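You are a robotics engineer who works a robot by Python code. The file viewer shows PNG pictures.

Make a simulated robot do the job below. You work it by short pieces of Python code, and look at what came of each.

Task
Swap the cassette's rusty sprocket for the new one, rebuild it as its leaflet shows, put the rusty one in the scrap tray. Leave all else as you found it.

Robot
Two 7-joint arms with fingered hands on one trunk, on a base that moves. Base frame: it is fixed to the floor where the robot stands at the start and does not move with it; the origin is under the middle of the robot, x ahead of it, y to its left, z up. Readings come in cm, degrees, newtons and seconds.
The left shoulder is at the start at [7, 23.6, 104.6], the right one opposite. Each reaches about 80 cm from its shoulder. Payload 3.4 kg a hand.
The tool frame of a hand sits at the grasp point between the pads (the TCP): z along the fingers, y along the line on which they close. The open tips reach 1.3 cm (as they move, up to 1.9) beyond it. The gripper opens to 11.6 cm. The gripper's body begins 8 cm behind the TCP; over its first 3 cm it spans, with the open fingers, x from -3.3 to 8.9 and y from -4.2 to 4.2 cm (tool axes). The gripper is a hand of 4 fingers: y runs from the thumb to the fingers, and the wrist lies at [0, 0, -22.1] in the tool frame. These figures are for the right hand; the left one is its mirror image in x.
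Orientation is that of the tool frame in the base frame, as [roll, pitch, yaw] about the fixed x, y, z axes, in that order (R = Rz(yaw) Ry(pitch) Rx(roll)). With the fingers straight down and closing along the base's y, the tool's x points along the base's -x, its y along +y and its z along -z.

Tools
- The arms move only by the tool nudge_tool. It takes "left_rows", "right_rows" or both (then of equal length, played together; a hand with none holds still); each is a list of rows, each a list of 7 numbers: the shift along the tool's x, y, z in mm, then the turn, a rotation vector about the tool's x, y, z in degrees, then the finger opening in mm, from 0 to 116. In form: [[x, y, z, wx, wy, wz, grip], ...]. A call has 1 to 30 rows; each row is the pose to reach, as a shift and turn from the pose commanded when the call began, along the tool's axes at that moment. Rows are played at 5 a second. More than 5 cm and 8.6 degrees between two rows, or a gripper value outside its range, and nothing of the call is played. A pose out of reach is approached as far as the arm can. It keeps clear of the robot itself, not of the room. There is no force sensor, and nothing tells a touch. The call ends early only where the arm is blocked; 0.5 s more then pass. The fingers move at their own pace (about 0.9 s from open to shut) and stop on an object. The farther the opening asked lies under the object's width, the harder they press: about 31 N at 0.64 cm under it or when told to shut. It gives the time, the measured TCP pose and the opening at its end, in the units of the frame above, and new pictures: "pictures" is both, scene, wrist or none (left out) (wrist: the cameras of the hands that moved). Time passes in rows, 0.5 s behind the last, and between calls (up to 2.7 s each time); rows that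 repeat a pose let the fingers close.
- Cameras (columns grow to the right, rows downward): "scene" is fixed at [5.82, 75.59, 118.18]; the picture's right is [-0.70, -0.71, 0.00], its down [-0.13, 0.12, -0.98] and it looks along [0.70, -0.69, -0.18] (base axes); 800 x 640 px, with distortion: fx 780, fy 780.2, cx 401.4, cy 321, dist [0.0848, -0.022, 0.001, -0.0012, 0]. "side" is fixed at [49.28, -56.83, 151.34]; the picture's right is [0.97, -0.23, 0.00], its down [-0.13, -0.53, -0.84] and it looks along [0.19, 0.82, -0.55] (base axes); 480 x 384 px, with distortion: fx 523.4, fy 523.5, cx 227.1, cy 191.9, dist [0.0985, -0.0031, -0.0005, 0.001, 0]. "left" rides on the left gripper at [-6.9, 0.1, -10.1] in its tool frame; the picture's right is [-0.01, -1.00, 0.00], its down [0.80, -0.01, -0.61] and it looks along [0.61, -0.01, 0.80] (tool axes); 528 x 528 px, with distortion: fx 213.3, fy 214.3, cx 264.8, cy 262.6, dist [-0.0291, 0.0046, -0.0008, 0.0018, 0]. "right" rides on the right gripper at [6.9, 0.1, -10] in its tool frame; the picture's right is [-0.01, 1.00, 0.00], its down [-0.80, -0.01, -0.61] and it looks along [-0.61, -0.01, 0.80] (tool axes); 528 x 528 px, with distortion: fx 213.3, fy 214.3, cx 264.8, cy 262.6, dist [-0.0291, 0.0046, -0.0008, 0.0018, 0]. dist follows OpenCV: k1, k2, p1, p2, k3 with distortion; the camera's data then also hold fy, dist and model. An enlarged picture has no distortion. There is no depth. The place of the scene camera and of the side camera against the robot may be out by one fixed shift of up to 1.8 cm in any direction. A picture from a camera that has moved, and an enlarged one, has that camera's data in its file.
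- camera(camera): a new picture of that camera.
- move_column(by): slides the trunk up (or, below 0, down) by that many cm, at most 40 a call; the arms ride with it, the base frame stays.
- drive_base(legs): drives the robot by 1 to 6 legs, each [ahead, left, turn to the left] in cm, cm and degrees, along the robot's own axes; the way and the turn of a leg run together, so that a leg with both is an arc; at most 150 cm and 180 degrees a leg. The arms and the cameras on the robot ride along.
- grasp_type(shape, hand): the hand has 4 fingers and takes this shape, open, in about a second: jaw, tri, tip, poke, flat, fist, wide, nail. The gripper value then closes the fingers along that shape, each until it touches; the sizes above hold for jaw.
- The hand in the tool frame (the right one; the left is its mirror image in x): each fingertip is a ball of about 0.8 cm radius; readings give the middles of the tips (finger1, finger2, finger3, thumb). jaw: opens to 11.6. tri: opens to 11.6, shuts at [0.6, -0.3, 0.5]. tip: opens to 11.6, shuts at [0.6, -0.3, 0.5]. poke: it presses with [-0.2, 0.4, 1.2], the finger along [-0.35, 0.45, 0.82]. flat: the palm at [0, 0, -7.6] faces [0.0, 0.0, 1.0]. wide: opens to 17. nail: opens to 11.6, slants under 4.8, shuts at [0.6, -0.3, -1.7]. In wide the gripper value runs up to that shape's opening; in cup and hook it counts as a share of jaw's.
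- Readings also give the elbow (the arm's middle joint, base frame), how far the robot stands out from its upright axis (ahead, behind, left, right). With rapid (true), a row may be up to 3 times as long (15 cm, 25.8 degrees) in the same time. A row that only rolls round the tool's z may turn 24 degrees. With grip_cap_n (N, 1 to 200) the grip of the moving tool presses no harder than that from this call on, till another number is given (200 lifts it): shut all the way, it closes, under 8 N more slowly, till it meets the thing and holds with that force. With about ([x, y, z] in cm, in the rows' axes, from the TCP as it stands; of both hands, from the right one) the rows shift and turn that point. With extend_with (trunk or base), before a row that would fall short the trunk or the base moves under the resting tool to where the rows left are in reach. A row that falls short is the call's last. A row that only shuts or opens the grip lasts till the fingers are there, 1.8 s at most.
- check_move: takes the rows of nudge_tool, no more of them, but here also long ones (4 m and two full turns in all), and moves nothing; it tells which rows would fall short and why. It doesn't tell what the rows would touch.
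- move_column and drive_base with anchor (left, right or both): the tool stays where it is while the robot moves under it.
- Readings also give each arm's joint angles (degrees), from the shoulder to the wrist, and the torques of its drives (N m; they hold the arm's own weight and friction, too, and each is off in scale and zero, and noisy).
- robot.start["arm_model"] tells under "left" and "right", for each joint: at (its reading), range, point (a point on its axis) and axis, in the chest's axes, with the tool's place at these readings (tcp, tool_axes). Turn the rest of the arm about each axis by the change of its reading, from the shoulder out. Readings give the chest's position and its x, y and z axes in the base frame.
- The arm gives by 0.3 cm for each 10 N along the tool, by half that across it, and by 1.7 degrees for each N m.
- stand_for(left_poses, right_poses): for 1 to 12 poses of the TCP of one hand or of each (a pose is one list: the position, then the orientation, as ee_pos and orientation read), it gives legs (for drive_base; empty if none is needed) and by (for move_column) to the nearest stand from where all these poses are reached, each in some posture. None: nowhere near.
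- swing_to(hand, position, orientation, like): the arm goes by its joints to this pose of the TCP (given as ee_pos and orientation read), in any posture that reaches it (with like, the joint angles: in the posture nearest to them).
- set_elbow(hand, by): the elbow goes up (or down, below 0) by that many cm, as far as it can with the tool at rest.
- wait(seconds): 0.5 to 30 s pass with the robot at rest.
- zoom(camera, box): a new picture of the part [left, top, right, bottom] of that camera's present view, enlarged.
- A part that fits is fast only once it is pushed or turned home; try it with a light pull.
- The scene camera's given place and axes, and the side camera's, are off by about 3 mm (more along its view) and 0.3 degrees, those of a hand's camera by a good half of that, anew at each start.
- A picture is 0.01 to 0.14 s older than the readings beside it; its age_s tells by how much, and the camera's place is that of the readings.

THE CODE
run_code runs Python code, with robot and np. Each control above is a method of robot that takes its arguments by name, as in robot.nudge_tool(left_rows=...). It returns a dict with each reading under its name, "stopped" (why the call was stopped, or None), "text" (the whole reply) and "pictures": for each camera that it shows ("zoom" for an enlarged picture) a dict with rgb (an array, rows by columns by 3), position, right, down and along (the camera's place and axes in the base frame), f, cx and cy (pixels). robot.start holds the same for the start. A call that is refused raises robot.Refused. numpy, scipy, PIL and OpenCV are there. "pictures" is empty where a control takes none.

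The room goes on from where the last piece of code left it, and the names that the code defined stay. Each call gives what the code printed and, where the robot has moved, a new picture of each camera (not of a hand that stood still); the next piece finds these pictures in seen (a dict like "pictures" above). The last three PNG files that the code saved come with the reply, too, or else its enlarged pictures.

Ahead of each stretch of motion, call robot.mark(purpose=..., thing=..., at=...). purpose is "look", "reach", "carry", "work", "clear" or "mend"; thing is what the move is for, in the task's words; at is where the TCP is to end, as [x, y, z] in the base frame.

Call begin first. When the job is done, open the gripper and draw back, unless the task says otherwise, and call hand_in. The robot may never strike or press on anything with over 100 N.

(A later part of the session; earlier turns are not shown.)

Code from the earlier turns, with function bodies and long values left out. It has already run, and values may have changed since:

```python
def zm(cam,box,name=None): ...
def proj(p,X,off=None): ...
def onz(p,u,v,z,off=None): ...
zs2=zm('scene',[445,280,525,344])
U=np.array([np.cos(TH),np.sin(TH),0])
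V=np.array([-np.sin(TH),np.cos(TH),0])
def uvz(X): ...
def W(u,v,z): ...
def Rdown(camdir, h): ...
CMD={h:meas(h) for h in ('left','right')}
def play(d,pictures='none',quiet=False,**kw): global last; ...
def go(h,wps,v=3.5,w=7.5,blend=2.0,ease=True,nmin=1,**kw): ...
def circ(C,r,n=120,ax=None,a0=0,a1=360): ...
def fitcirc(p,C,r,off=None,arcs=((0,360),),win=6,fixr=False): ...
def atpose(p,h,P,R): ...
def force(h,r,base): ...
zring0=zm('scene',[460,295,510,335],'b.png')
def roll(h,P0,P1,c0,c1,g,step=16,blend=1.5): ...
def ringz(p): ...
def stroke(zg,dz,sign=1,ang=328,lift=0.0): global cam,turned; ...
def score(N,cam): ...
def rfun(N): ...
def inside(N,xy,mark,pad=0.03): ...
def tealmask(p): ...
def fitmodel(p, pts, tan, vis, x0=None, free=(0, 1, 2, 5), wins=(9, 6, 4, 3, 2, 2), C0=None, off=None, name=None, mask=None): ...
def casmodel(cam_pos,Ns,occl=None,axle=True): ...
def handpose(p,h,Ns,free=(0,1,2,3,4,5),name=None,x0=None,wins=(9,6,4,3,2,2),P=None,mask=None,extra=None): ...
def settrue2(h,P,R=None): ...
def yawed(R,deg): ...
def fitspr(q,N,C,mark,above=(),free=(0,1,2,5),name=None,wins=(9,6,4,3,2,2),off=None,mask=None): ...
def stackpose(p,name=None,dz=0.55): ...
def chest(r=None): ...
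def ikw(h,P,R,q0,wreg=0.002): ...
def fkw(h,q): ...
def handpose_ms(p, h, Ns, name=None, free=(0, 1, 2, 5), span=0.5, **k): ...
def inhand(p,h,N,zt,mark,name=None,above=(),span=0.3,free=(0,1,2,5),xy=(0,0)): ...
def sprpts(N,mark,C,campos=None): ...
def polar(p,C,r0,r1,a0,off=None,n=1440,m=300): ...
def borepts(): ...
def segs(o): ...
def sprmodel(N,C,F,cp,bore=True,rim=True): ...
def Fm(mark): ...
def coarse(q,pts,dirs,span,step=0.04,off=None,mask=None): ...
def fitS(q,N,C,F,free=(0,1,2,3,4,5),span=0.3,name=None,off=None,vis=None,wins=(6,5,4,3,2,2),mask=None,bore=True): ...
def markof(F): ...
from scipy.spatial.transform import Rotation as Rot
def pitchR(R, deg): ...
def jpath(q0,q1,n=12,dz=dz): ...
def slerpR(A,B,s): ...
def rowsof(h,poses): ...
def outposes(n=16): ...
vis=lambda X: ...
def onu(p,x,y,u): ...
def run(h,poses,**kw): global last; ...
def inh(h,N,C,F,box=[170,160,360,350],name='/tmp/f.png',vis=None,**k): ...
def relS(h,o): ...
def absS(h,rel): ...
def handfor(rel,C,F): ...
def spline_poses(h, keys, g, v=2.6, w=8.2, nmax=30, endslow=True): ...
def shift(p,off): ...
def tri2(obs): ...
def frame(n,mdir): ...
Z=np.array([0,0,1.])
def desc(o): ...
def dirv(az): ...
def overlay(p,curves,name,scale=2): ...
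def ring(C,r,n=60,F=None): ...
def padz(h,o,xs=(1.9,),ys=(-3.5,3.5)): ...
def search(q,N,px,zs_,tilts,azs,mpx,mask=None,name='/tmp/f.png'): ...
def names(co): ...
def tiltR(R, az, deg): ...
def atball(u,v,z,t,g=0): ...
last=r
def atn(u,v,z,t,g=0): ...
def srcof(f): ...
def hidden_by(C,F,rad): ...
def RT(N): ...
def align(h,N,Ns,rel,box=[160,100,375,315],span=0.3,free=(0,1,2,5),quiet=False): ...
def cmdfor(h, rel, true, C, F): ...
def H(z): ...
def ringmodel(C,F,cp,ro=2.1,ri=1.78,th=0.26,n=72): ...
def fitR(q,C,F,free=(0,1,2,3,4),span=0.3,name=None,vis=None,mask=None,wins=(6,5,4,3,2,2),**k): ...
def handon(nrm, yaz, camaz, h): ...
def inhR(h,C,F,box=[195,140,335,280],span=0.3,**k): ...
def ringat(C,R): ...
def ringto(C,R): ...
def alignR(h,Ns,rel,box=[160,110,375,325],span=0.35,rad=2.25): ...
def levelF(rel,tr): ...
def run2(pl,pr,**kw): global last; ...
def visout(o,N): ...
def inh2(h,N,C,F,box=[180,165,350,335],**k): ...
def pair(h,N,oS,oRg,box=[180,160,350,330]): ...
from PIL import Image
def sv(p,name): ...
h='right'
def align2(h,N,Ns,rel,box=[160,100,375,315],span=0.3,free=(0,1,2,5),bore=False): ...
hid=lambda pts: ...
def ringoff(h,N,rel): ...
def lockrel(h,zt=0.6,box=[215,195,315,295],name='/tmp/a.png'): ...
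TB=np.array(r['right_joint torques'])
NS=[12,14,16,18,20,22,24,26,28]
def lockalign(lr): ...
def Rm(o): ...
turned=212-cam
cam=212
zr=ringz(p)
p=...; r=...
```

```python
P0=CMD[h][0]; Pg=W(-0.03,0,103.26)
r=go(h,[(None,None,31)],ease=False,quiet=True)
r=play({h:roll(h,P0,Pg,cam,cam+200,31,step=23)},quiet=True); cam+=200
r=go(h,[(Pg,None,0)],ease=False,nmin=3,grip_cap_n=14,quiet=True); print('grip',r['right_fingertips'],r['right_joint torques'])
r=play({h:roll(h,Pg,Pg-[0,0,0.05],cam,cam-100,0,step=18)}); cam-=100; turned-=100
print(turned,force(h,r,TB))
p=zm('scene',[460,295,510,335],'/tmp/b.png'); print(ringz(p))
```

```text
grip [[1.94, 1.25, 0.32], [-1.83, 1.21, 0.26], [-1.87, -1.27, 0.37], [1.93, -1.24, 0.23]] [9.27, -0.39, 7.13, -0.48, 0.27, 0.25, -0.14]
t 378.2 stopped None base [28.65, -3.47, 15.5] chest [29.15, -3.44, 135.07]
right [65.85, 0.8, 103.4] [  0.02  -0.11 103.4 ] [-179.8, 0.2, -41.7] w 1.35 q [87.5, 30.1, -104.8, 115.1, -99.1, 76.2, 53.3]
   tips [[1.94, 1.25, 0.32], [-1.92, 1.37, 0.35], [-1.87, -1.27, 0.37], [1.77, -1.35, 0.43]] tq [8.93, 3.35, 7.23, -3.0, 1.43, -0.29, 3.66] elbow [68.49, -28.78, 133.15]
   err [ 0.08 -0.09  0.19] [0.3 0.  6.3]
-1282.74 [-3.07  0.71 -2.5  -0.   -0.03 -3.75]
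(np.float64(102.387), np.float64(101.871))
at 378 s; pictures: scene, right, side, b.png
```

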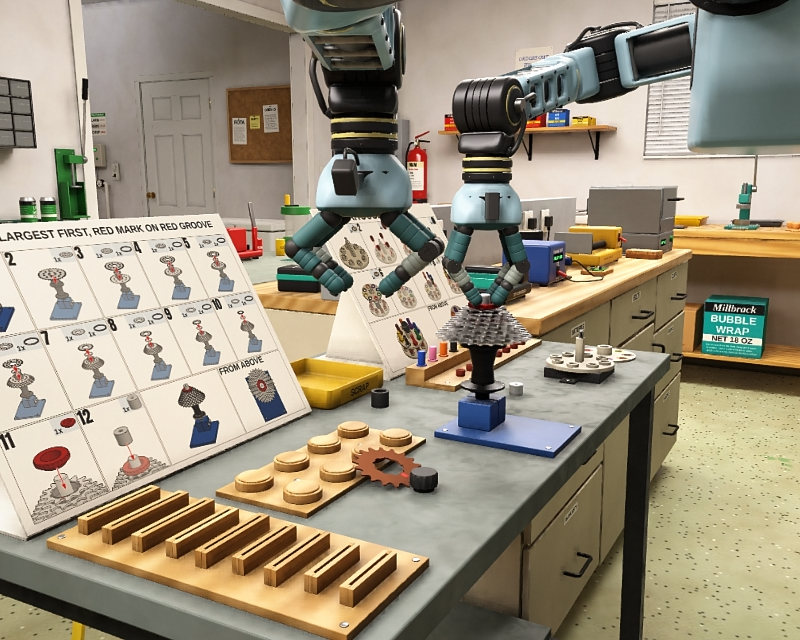

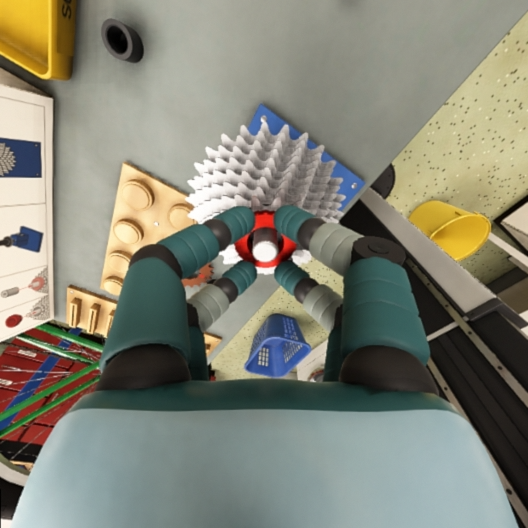

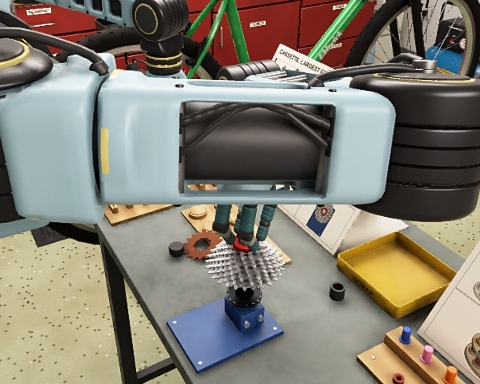

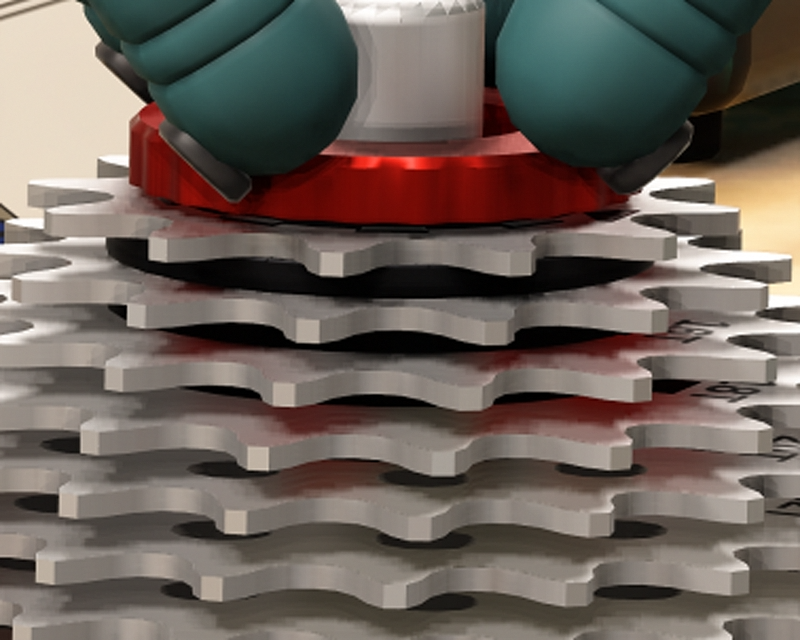

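```python
P0=CMD[h][0]; cam=318.2; RC=Rdown(cam,h)
robot.mark(purpose='clear',thing='lockring',at=list(H(105)))
r=run(h,[(P0+[0,0,0.05],RC,0),(P0+[0,0,0.08],RC,0),(P0+[0,0,0.08],RC,32)]); print(force(h,r,TB))
p=zm('scene',[460,295,510,335],'/tmp/b.png'); print(ringz(p))
RC2=Rdown(300,h)
Pc_=W(2.5,-18,0)-RC2@np.array([1.9,0,0])
robot.mark(purpose='reach',thing='end cap',at=[Pc_[0],Pc_[1],87.7])
c=uvz(Pc_)
keys=[(W(0.05,-0.4,105.3),RC),(W(0.6,-4.2,106.0),RC),(W(1.3,-11,102.5),slerpR(RC,RC2,0.5)),(W(c[0]-0.1,c[1]+0.8,95),RC2),(W(c[0],c[1],89.7),RC2)]
ps=spline_poses(h,keys,33,v=3.3); print(np.round([uvz(p[0]) for p in ps],2))
r=run(h,ps); BC=np.array(r['right_joint torques'])
z=robot.zoom(camera=h,box=[215,140,315,240])['pictures']['zoom']; q=atpose(z,h,*CMD[h]); sv(z,'/tmp/a.png')
rgb=z['rgb'].astype(float); m=rgb.min(2)>215; ys,xs=np.nonzero(m)
Cc=np.array(onz(q,xs.mean(),ys.mean(),87.7)); print(np.round(uvz(Cc),2))
Cc2,rr,e=fitcirc(q,Cc,1.02,win=10); print(np.round(uvz(Cc2),2),rr,e)
```

```text
t 379.7 stopped None uvz [  0.04  -0.09 103.36] cmd [ -0.03  -0.   103.29] w 3.36 
 tips [[1.91, 2.56, 0.5], [-1.96, 2.35, 0.43], [-1.96, -2.49, 0.49], [1.91, -2.51, 0.35]] 
 q [87.4, 30.1, -104.8, 114.9, -99.1, 76.2, 53.0] tq [10.61, 0.14, 8.38, -0.61, 0.1, 0.14, -0.09]
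[-0.44 -0.45  1.51 -0.06 -0.    0.  ]
(np.float64(102.387), np.float64(101.876))
[[  0.2   -1.38 105.96]
 [  0.65  -4.61 105.93]
 [  0.99  -7.71 104.91]
 [  1.24 -10.41 103.06]
 [  1.49 -12.6  100.63]
 [  1.75 -14.3   97.83]
 [  1.93 -15.42  94.76]
 [  1.99 -15.89  92.3 ]
 [  2.01 -16.06  90.72]
 [  2.02 -16.16  89.7 ]]
t 383.0 stopped None uvz [  2.36 -16.18  89.74] cmd [  2.02 -16.16  89.7 ] w 3.37 
 tips [[1.91, 2.56, 0.5], [-1.96, 2.35, 0.43], [-1.96, -2.49, 0.49], [1.91, -2.51, 0.35]] 
 q [76.5, 50.8, -116.3, 106.3, -111.3, 57.9, 48.8] tq [9.85, 1.66, 7.8, 0.62, 0.05, 0.23, -0.04]
[  2.26 -18.18  87.7 ]
[  2.25 -18.13  87.7 ] 1.0058705569667568 0.0033979808963617852
at 383 s; pictures: scene, right, side, b.png, a.png
```

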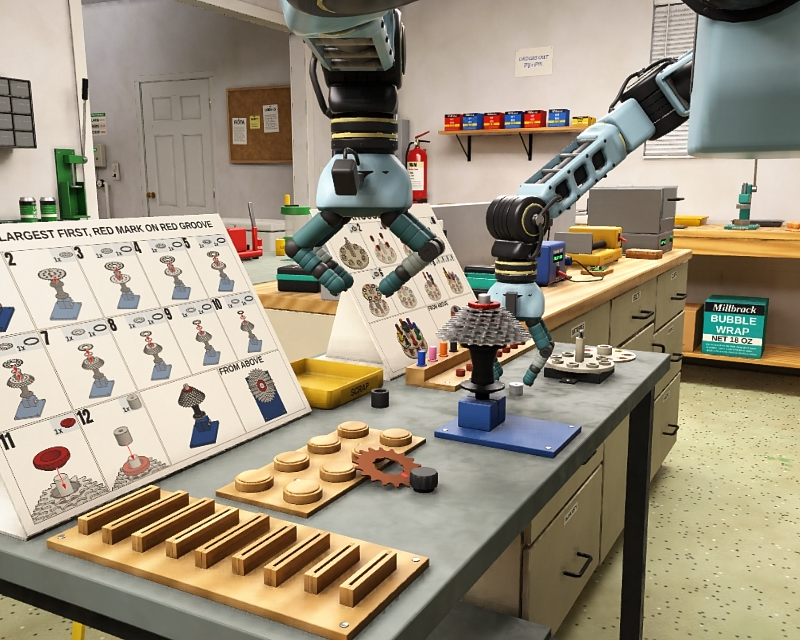

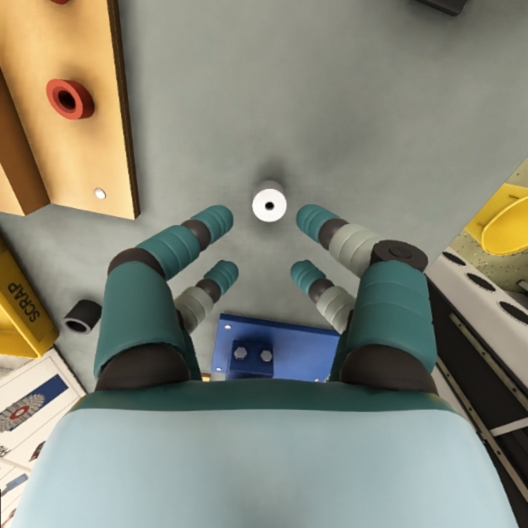

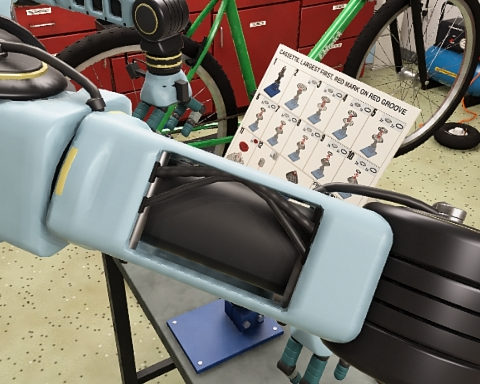

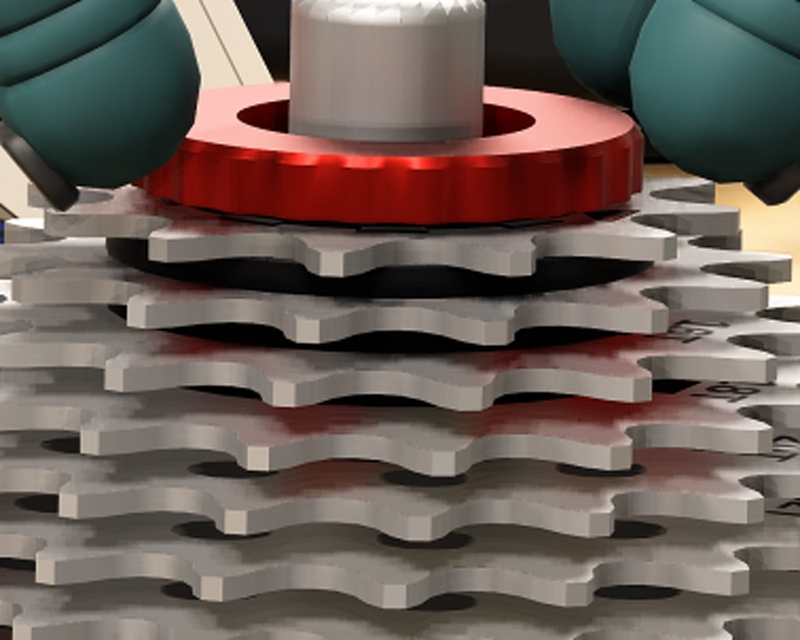

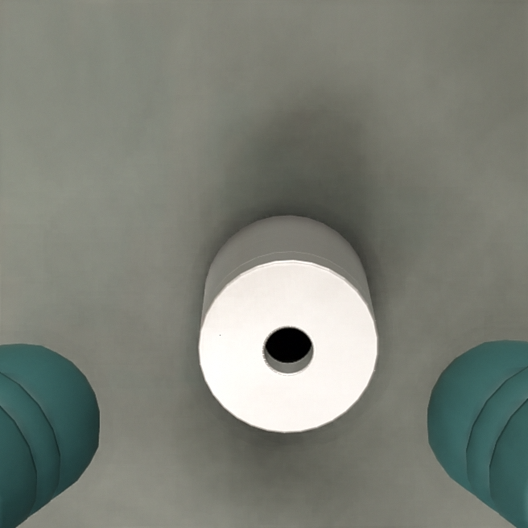

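```python
P=W(2.28,-18.11,87.85)-RC2@np.array([1.9,0,0])
r=run(h,[(P+[0,0,0.8],RC2,30),(P,RC2,29),(P,RC2,29),(P,RC2,0)],grip_cap_n=10); print(force(h,r,BC))
robot.mark(purpose='carry',thing='end cap',at=list(H(103.85)-RC2@np.array([1.9,0,0])))
r=run(h,[(P+[0,0,0.6],RC2,0),(P+[0,0,1.6],RC2,0)])
z=robot.zoom(camera=h,box=[225,180,305,260])['pictures']['zoom']; q=atpose(z,h,*CMD[h]); sv(z,'/tmp/a.png')
p=zm('scene',[485,350,555,406],'/tmp/b.png')
```

```text
t 384.9 stopped None uvz [  1.96 -16.24  87.95] cmd [  1.8  -16.27  87.85] w 1.33 
 tips [[1.91, 1.75, 0.52], [-1.93, 1.1, 0.46], [-1.93, -1.09, 0.49], [1.92, -1.78, 0.52]] 
 q [74.1, 49.5, -116.7, 103.9, -112.8, 55.9, 48.9] tq [9.12, 0.83, 7.44, -0.09, 0.08, 0.18, -0.11]
[ 0.32  0.64 -2.88 -0.06  0.07  0.06]
t 385.9 stopped None uvz [  1.98 -16.28  89.64] cmd [  1.8  -16.27  89.45] w 0.96 
 tips [[1.9, 1.58, 0.35], [-1.95, 0.51, 0.52], [-1.91, -0.57, 0.41], [1.9, -1.44, 0.42]] 
 q [75.8, 51.3, -116.0, 106.7, -112.1, 57.9, 48.9] tq [9.48, 0.76, 7.57, 0.15, 0.14, 0.17, -0.15]
at 386 s; pictures: scene, right, side, a.png, b.png
```

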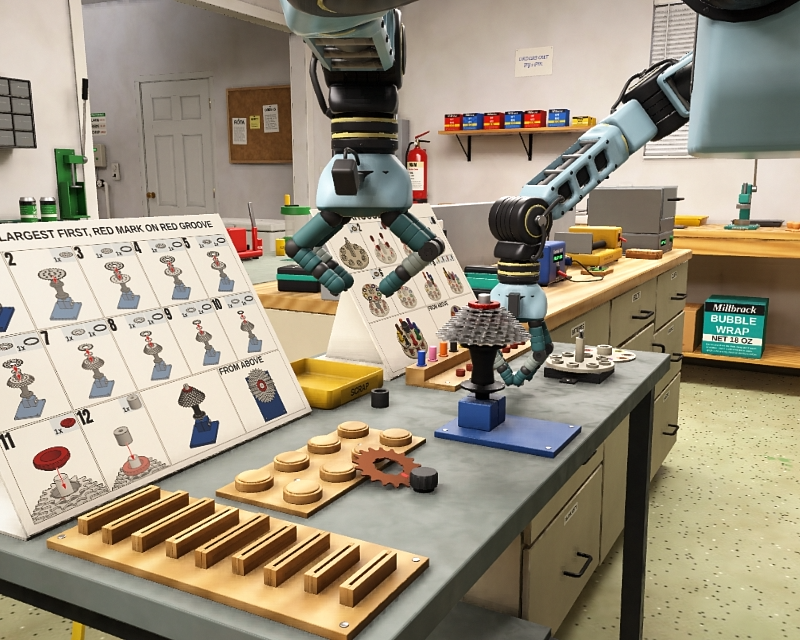

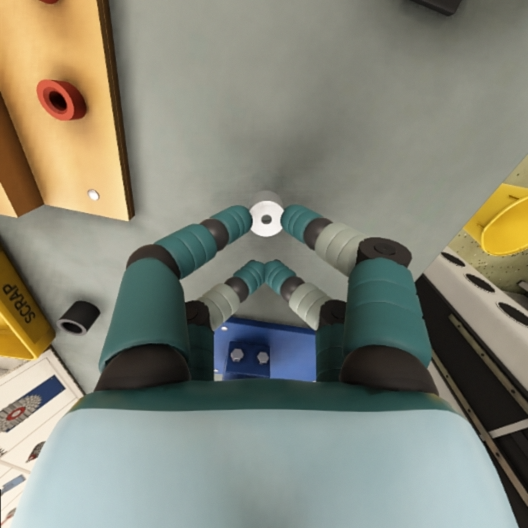

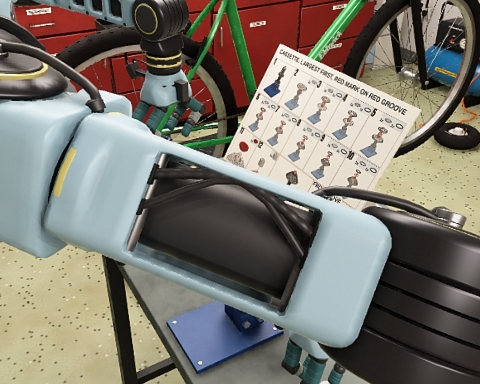

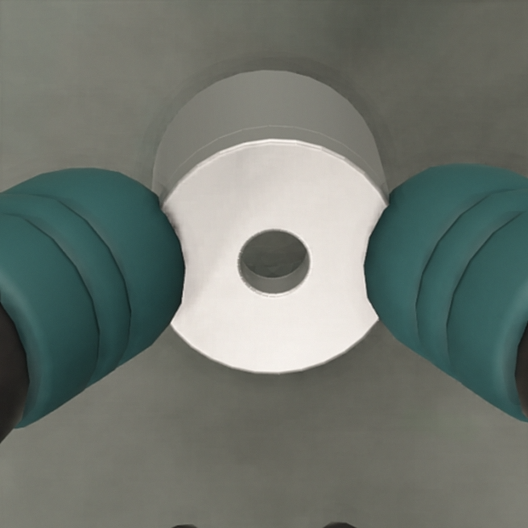

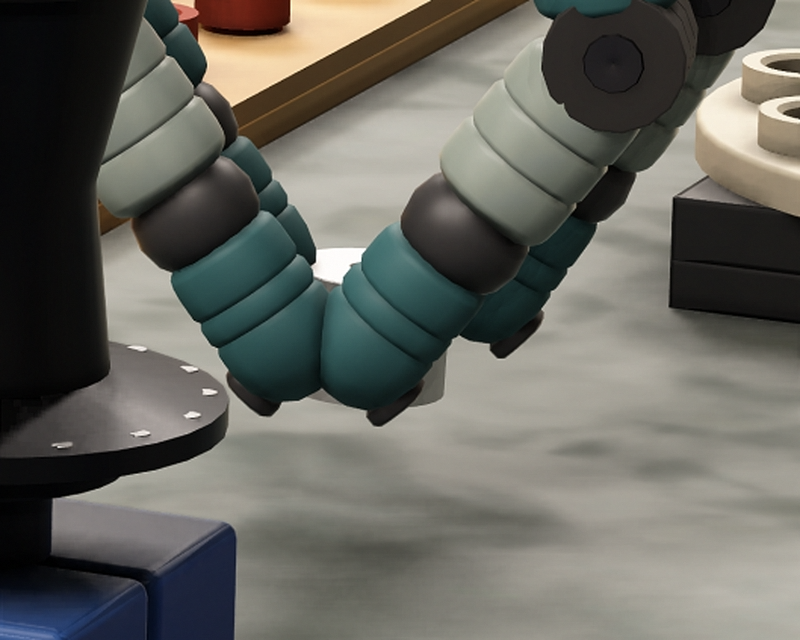

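```python
def cappose(zt=0.2,box=[225,180,305,260],name='/tmp/a.png'):
    z=robot.zoom(camera=h,box=box)['pictures']['zoom']; Pc,Rc=CMD[h]; q=atpose(z,h,Pc,Rc)
    rgb=z['rgb'].astype(float); cp=np.array(q['position'])
    az=np.degrees(np.arctan2(Rc[1,0],Rc[0,0]))
    C=Pc+Rc@np.array([1.9,0.06,zt])
    C,rr,e=fitcirc(q,C,1.0,arcs=((az-45,az+45),(az+135,az+225)),win=16)
    C,rr,e=fitcirc(q,C,rr,arcs=((az-45,az+45),(az+135,az+225)),win=5)
    T=cp+(C-cp)*1.0/rr
    B,rb,eb=fitcirc(q,T-[0,0,1.67],1.02,arcs=((az-60,az+60),),win=14,fixr=True)
    im=z['rgb'].copy()
    for cc,r_ in ((T,1.0),(B,1.02)):
        for u,v in proj(q,circ(cc,r_,60,None,0,360)):
            if 0<=int(v)<im.shape[0] and 0<=int(u)<im.shape[1]: im[int(v),int(u)]=[255,0,0]
    sv(im,name)
    print('top',np.round(Rc.T@(T-Pc),3),round(rr,3),round(e,4),'bottom',np.round(Rc.T@(B-Pc),3),round(eb,4))
    return Rc.T@(T-Pc),Rc.T@(B-Pc)
tc,bc=cappose()
```

```text
top [2.011 0.085 0.12 ] 1.008 0.0059 bottom [1.938 0.047 1.79 ] 0.0023
at 386 s; pictures: a.png
```

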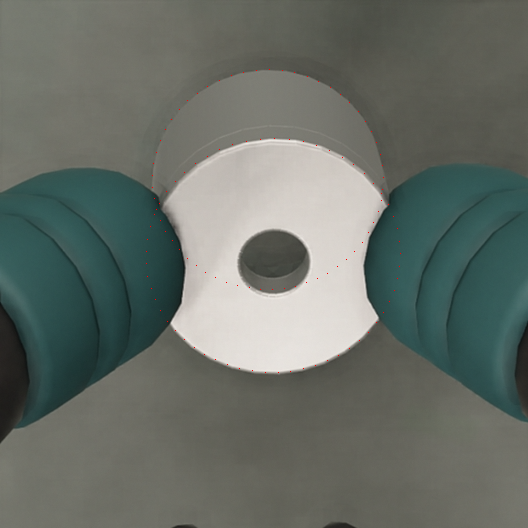

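```python
Pe=H(103.65)-RC2@bc; c=uvz(Pe)
keys=[(W(1.6,-15.2,96),RC2),(W(0.9,-10.5,103.8),RC2),(W(0.0,-3.5,106.8),RC2),(W(c[0]+0.03,c[1]-0.5,106.3),RC2),(Pe,RC2)]
ps=spline_poses(h,keys,0,v=3.0); print(np.round([uvz(p[0]) for p in ps],2))
r=run(h,ps); TC=np.array(r['right_joint torques'])
def capalign():
    tc,bc=cappose()
    z=robot.zoom(camera=h,box=[165,100,365,300])['pictures']['zoom']; Pc,Rc=CMD[h]
    Pt,Rt=handpose_ms(z,h,NS[1:],name='/tmp/f2.png',span=0.3,mask=tealmask(z),extra=hidden_by(Pc+Rc@bc,frame(Z,U),1.3))
    print('cap top true',np.round(uvz(Pt+Rt@tc),3),'bottom',np.round(uvz(Pt+Rt@bc),3))
    return tc,bc,(Pt,Rt)
tc,bc,tr=capalign()
p=zm('scene',[455,270,515,318],'/tmp/b.png')
```

```text
[[  1.73 -15.96  92.24]
 [  1.64 -15.46  95.  ]
 [  1.51 -14.63  97.68]
 [  1.33 -13.43 100.2 ]
 [  1.09 -11.82 102.49]
 [  0.79  -9.77 104.37]
 [  0.45  -7.32 105.68]
 [  0.12  -4.66 106.53]
 [ -0.15  -1.93 107.08]
 [ -0.33   0.24 107.02]
 [ -0.41   1.42 106.26]
 [ -0.44   1.89 105.44]]
t 389.5 stopped None uvz [ -0.17   1.73 105.46] cmd [ -0.44   1.89 105.44] w 0.87 
 tips [[1.93, 1.51, 0.5], [-1.95, 0.51, 0.52], [-1.91, -0.57, 0.41], [1.89, -1.52, 0.53]] 
 q [89.6, 27.0, -102.6, 114.7, -95.9, 78.4, 73.4] tq [10.1, 0.73, 8.32, -0.44, 0.0, 0.13, -0.09]
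top [2.044 0.018 0.05 ] 1.015 0.0048 bottom [1.954 0.047 1.72 ] 0.0031
true [ 64.925   2.649 105.397] d [ 0.054  0.048 -0.044] rot [ 0.     0.    -0.226] res 0.49 1497
cap top true [  0.11  -0.07 105.35] bottom [  0.06   0.01 103.68]
at 389 s; pictures: scene, right, side, a.png, f2.png, b.png
```

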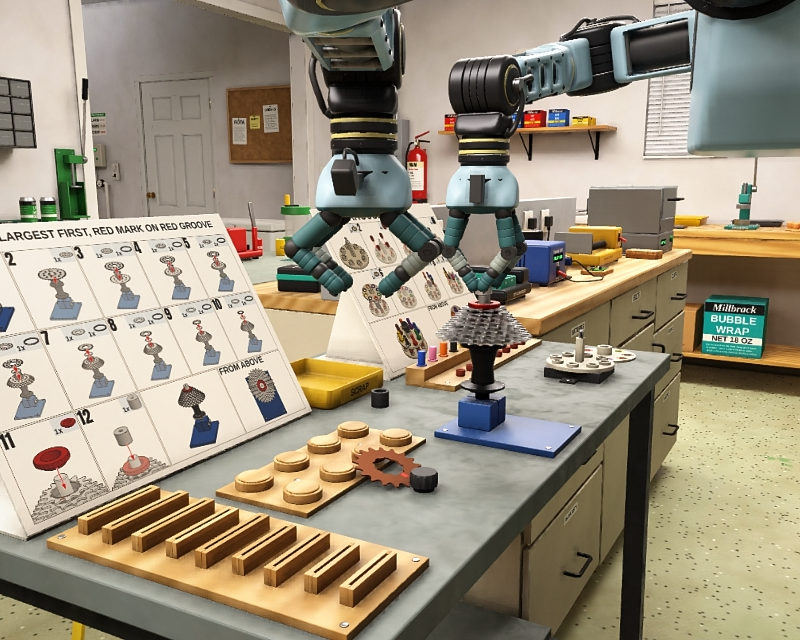

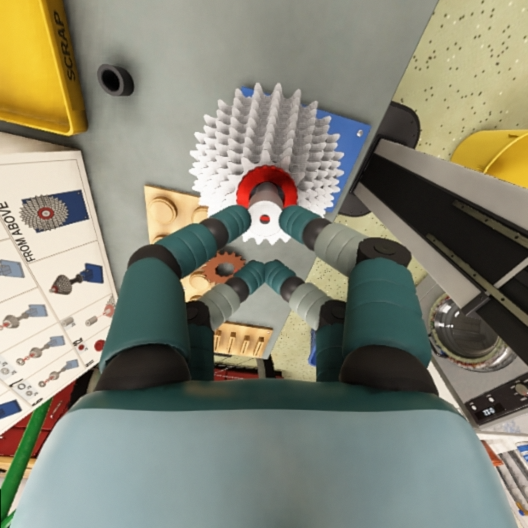

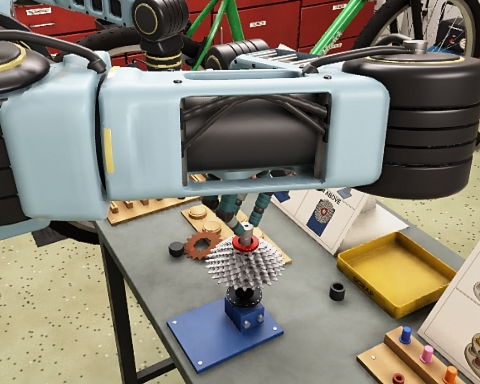

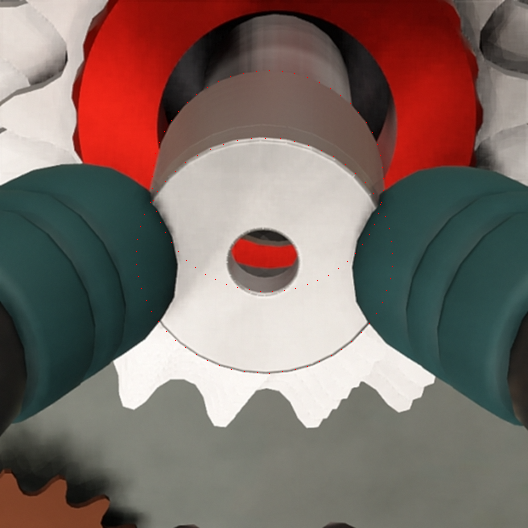

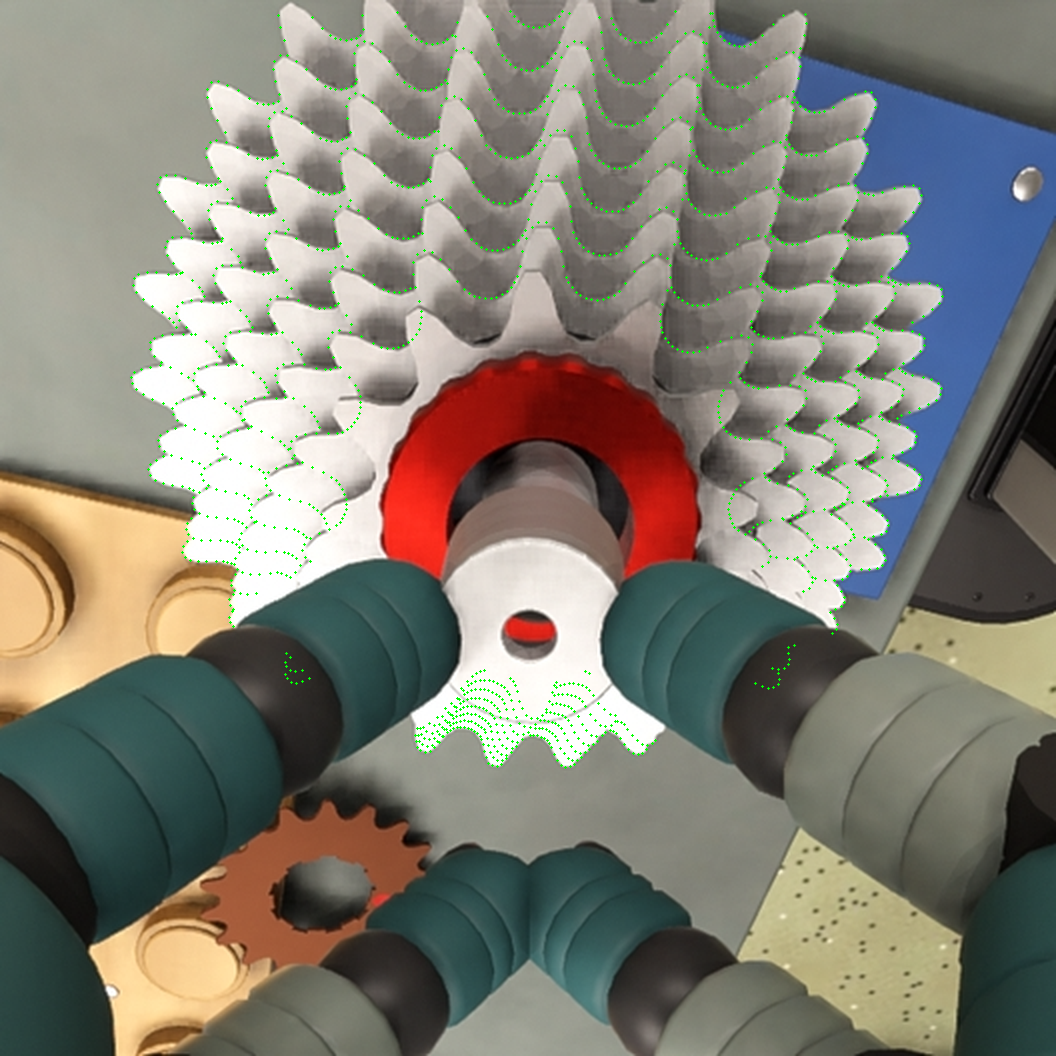

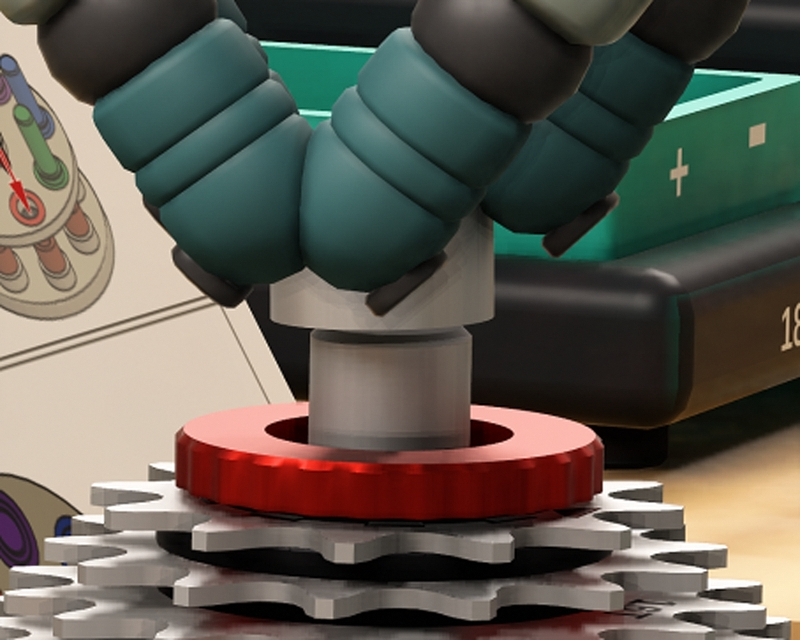

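```python
P=CMD[h][0]-0.065*U+0.015*V
r=run(h,[(P-[0,0,0.25],RC2,0),(P-[0,0,0.7],RC2,0)]); f=force(h,r,TC); print(f)
tc,bc,tr=capalign()
p=zm('scene',[455,270,515,318],'/tmp/b.png')
```

```text
t 390.4 stopped None uvz [ -0.41   1.72 104.8 ] cmd [ -0.51   1.9  104.74] w 0.9 
 tips [[1.93, 1.51, 0.5], [-1.95, 0.51, 0.52], [-1.91, -0.57, 0.41], [1.91, -1.54, 0.35]] 
 q [88.9, 26.8, -103.2, 114.4, -96.8, 77.8, 73.5] tq [10.0, 0.08, 8.49, -0.5, 0.0, 0.03, -0.14]
[-0.25  0.71 -0.13 -0.04 -0.01  0.05]
top [2.028 0.018 0.078] 1.012 0.0061 bottom [1.953 0.048 1.748] 0.0031
true [ 64.867   2.595 104.771] d [ 0.062 -0.003  0.031] rot [ 0.     0.    -0.235] res 0.5 1495
cap top true [  0.04  -0.09 104.69] bottom [ -0.01  -0.02 103.02]
at 390 s; pictures: scene, right, side, a.png, f2.png, b.png
```

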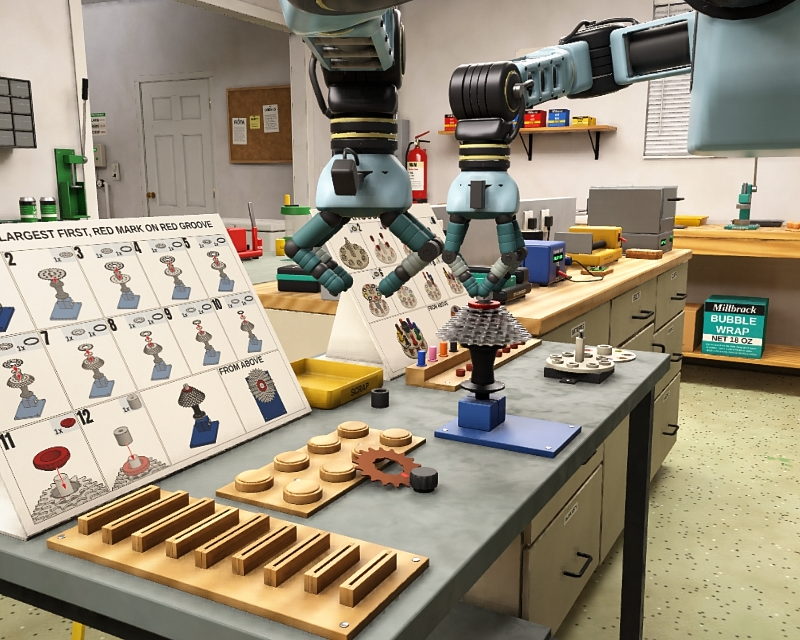

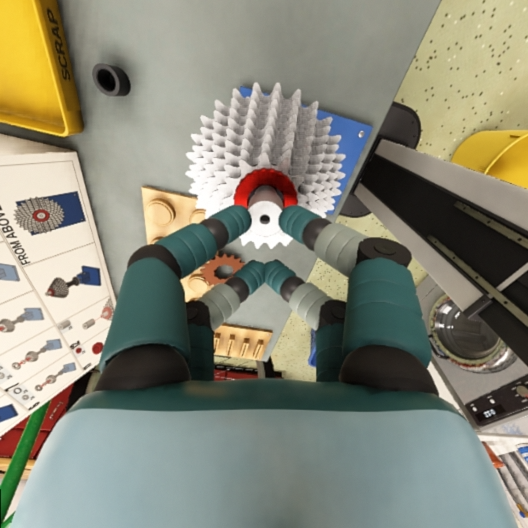

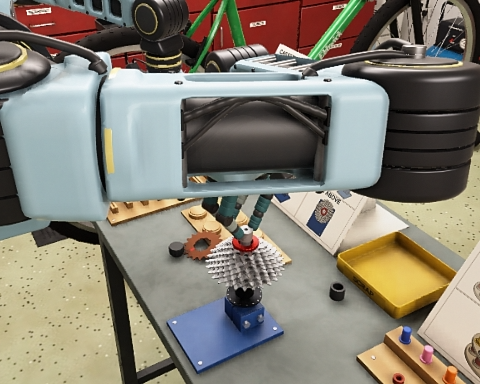

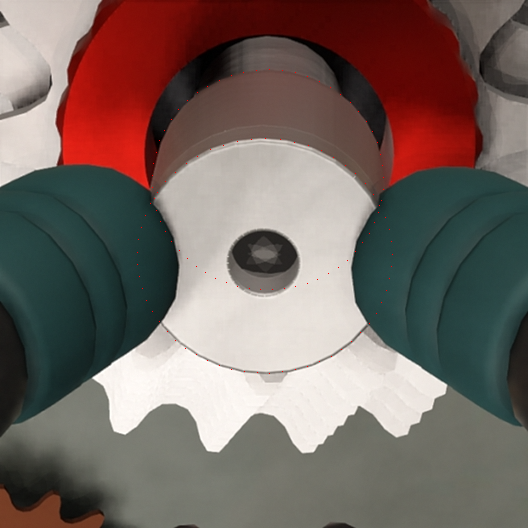

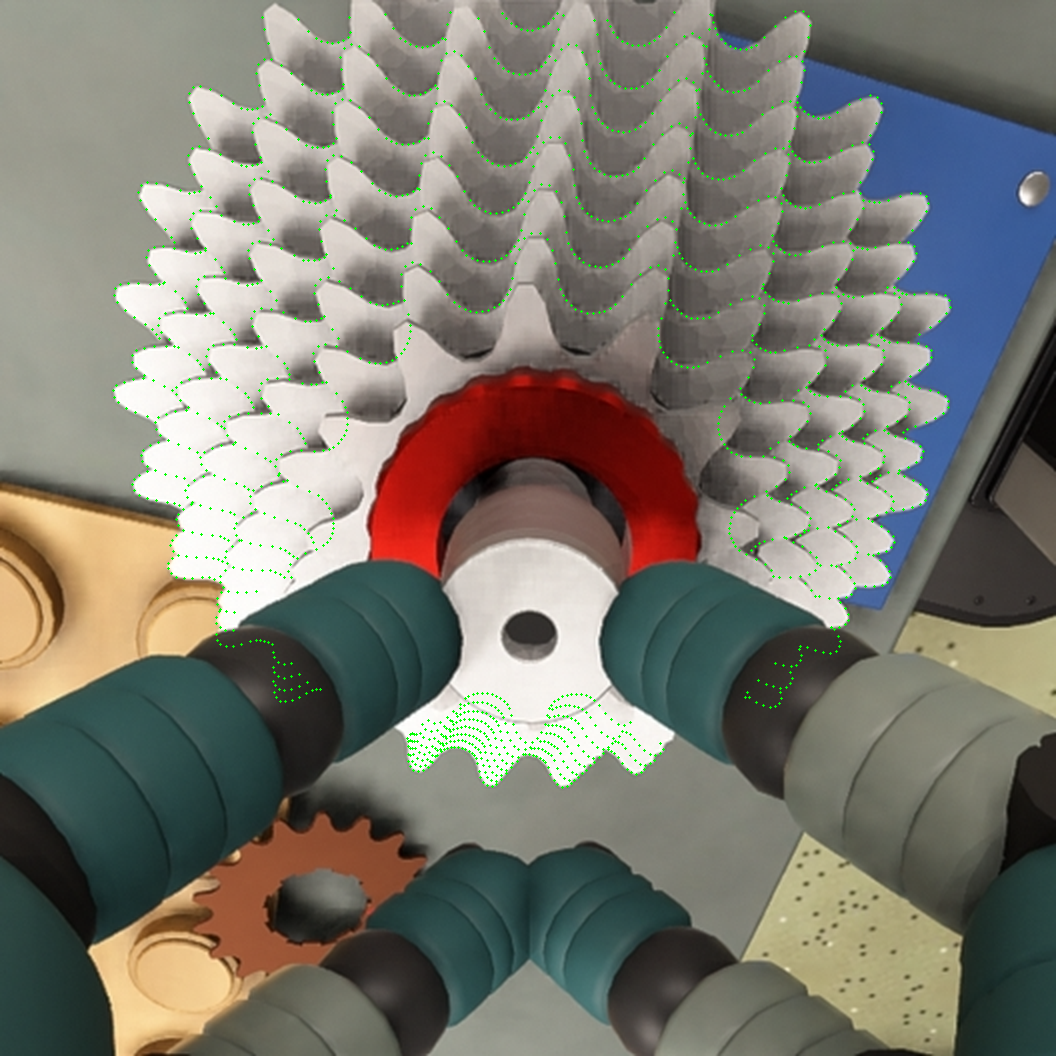

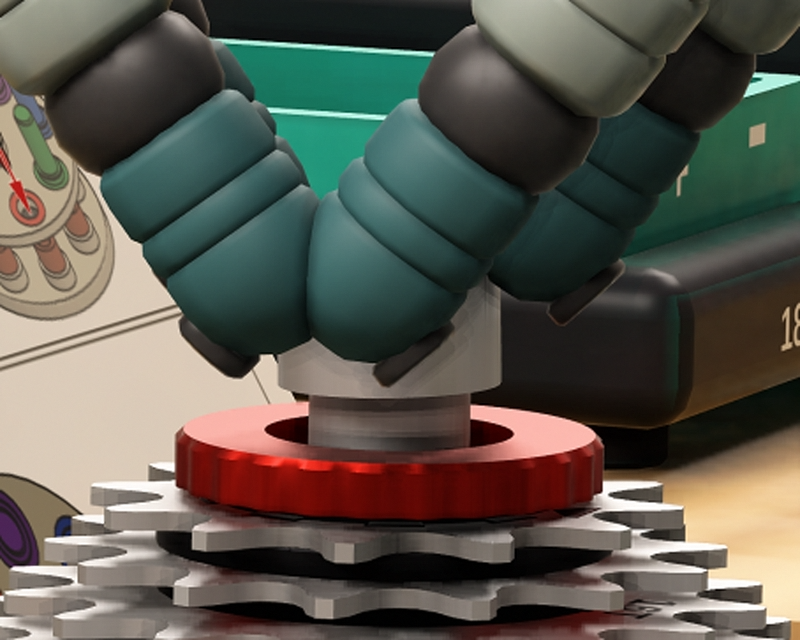

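```python
robot.mark(purpose='work',thing='end cap (push it home)',at=list(H(103.7)-RC2@np.array([2.0,0,0])))
P=CMD[h][0]-0.015*U+0.04*V
r=run(h,[(P-[0,0,0.55],RC2,0),(P-[0,0,1.0],RC2,0),(P-[0,0,1.17],RC2,0)]); f=force(h,r,TC); print(f)
tc,bc,tr=capalign()
p=zm('scene',[455,280,515,328],'/tmp/b.png')
```

```text
t 391.2 stopped None uvz [ -0.39   1.73 103.91] cmd [ -0.52   1.94 103.57] w 0.91 
 tips [[1.93, 1.51, 0.5], [-1.95, 0.51, 0.52], [-1.91, -0.57, 0.41], [1.89, -1.42, 0.4]] 
 q [88.0, 26.5, -104.0, 113.8, -98.0, 77.0, 73.5] tq [8.59, 0.59, 6.51, -1.19, -0.04, 0.07, -0.18]
[ 0.53  0.43 -6.04 -0.02  0.07  0.08]
top [1.988 0.032 0.022] 1.018 0.0026 bottom [ 1.986 -0.007  1.692] 0.0088
true [ 64.852   2.612 103.829] d [ 0.072 -0.021  0.259] rot [ 0.     0.    -0.216] res 0.5 1512
cap top true [  0.    -0.03 103.81] bottom [  0.04  -0.02 102.14]
at 391 s; pictures: scene, right, side, a.png, f2.png, b.png
```

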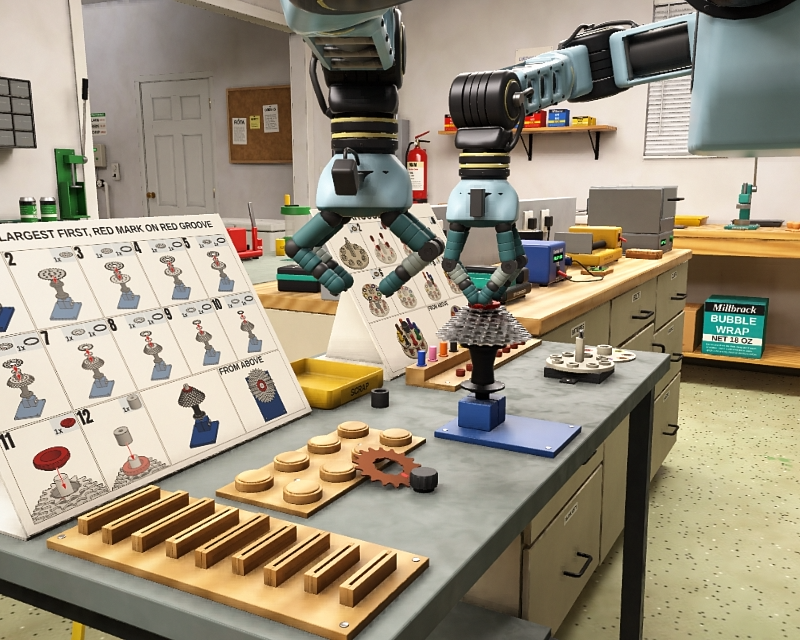

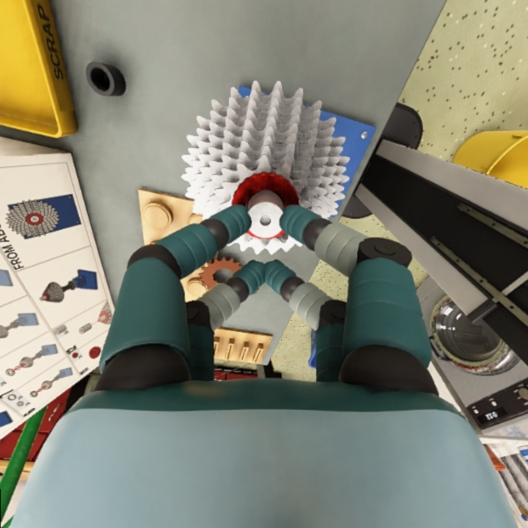

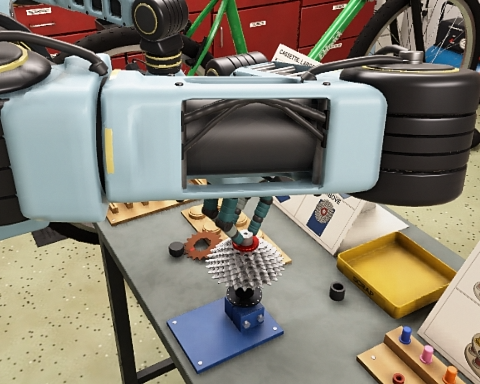

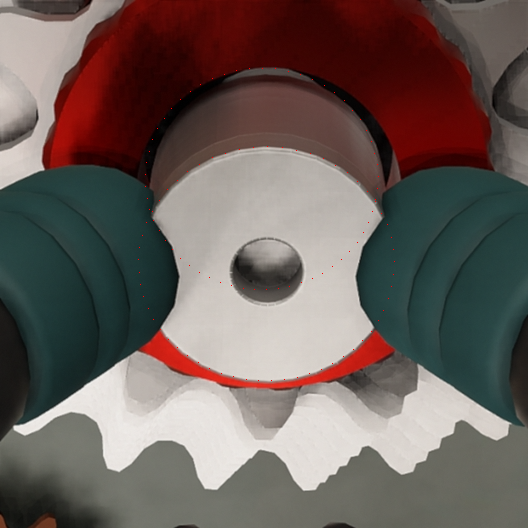

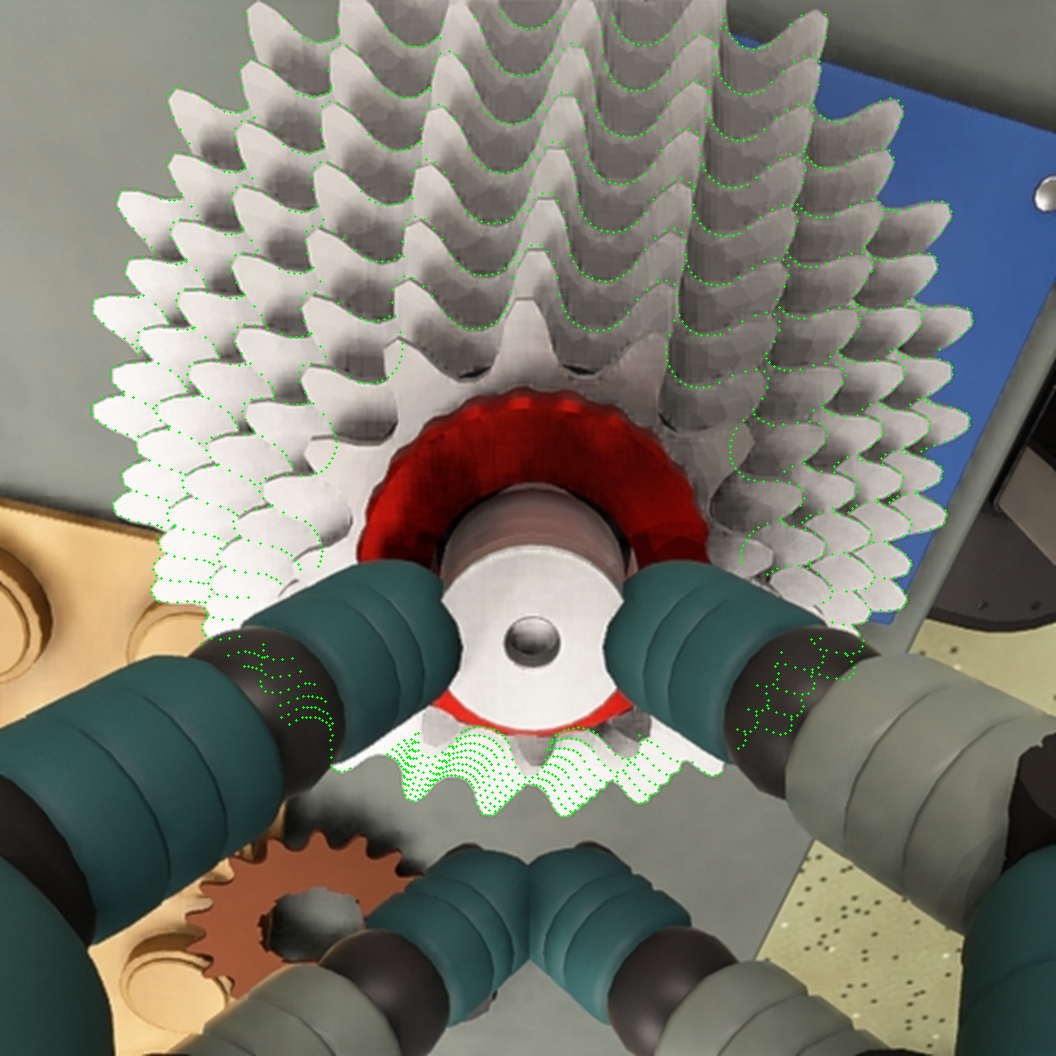

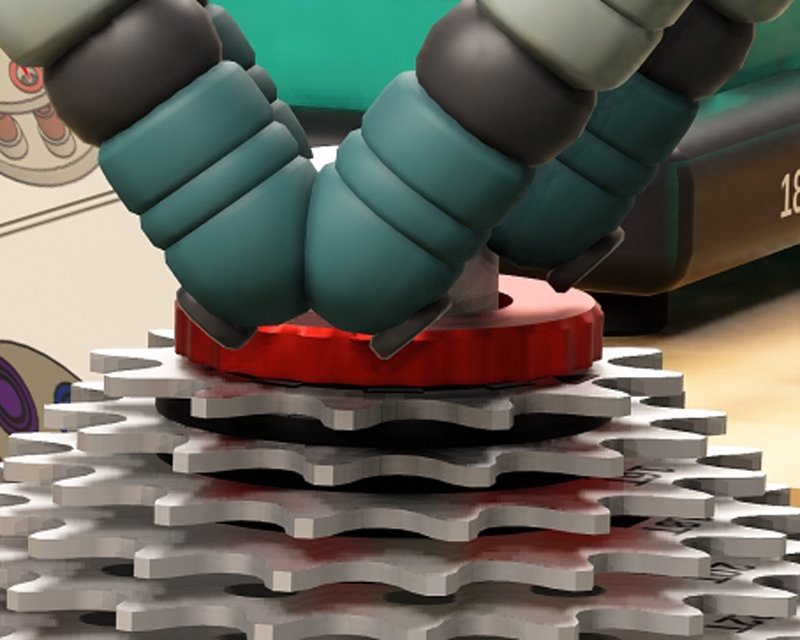

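```python
p=zm('scene',[445,280,525,344])
im=np.hstack([zs2['rgb'][40:360,240:560],p['rgb'][40:360,240:560]])
sv(np.array(Image.fromarray(im).resize((1280,640),Image.BICUBIC)),'/tmp/a.png')
print(zs2['rgb'].shape,p['rgb'].shape)
```

```text
(640, 800, 3) (640, 800, 3)
at 391 s; pictures: a.png
```

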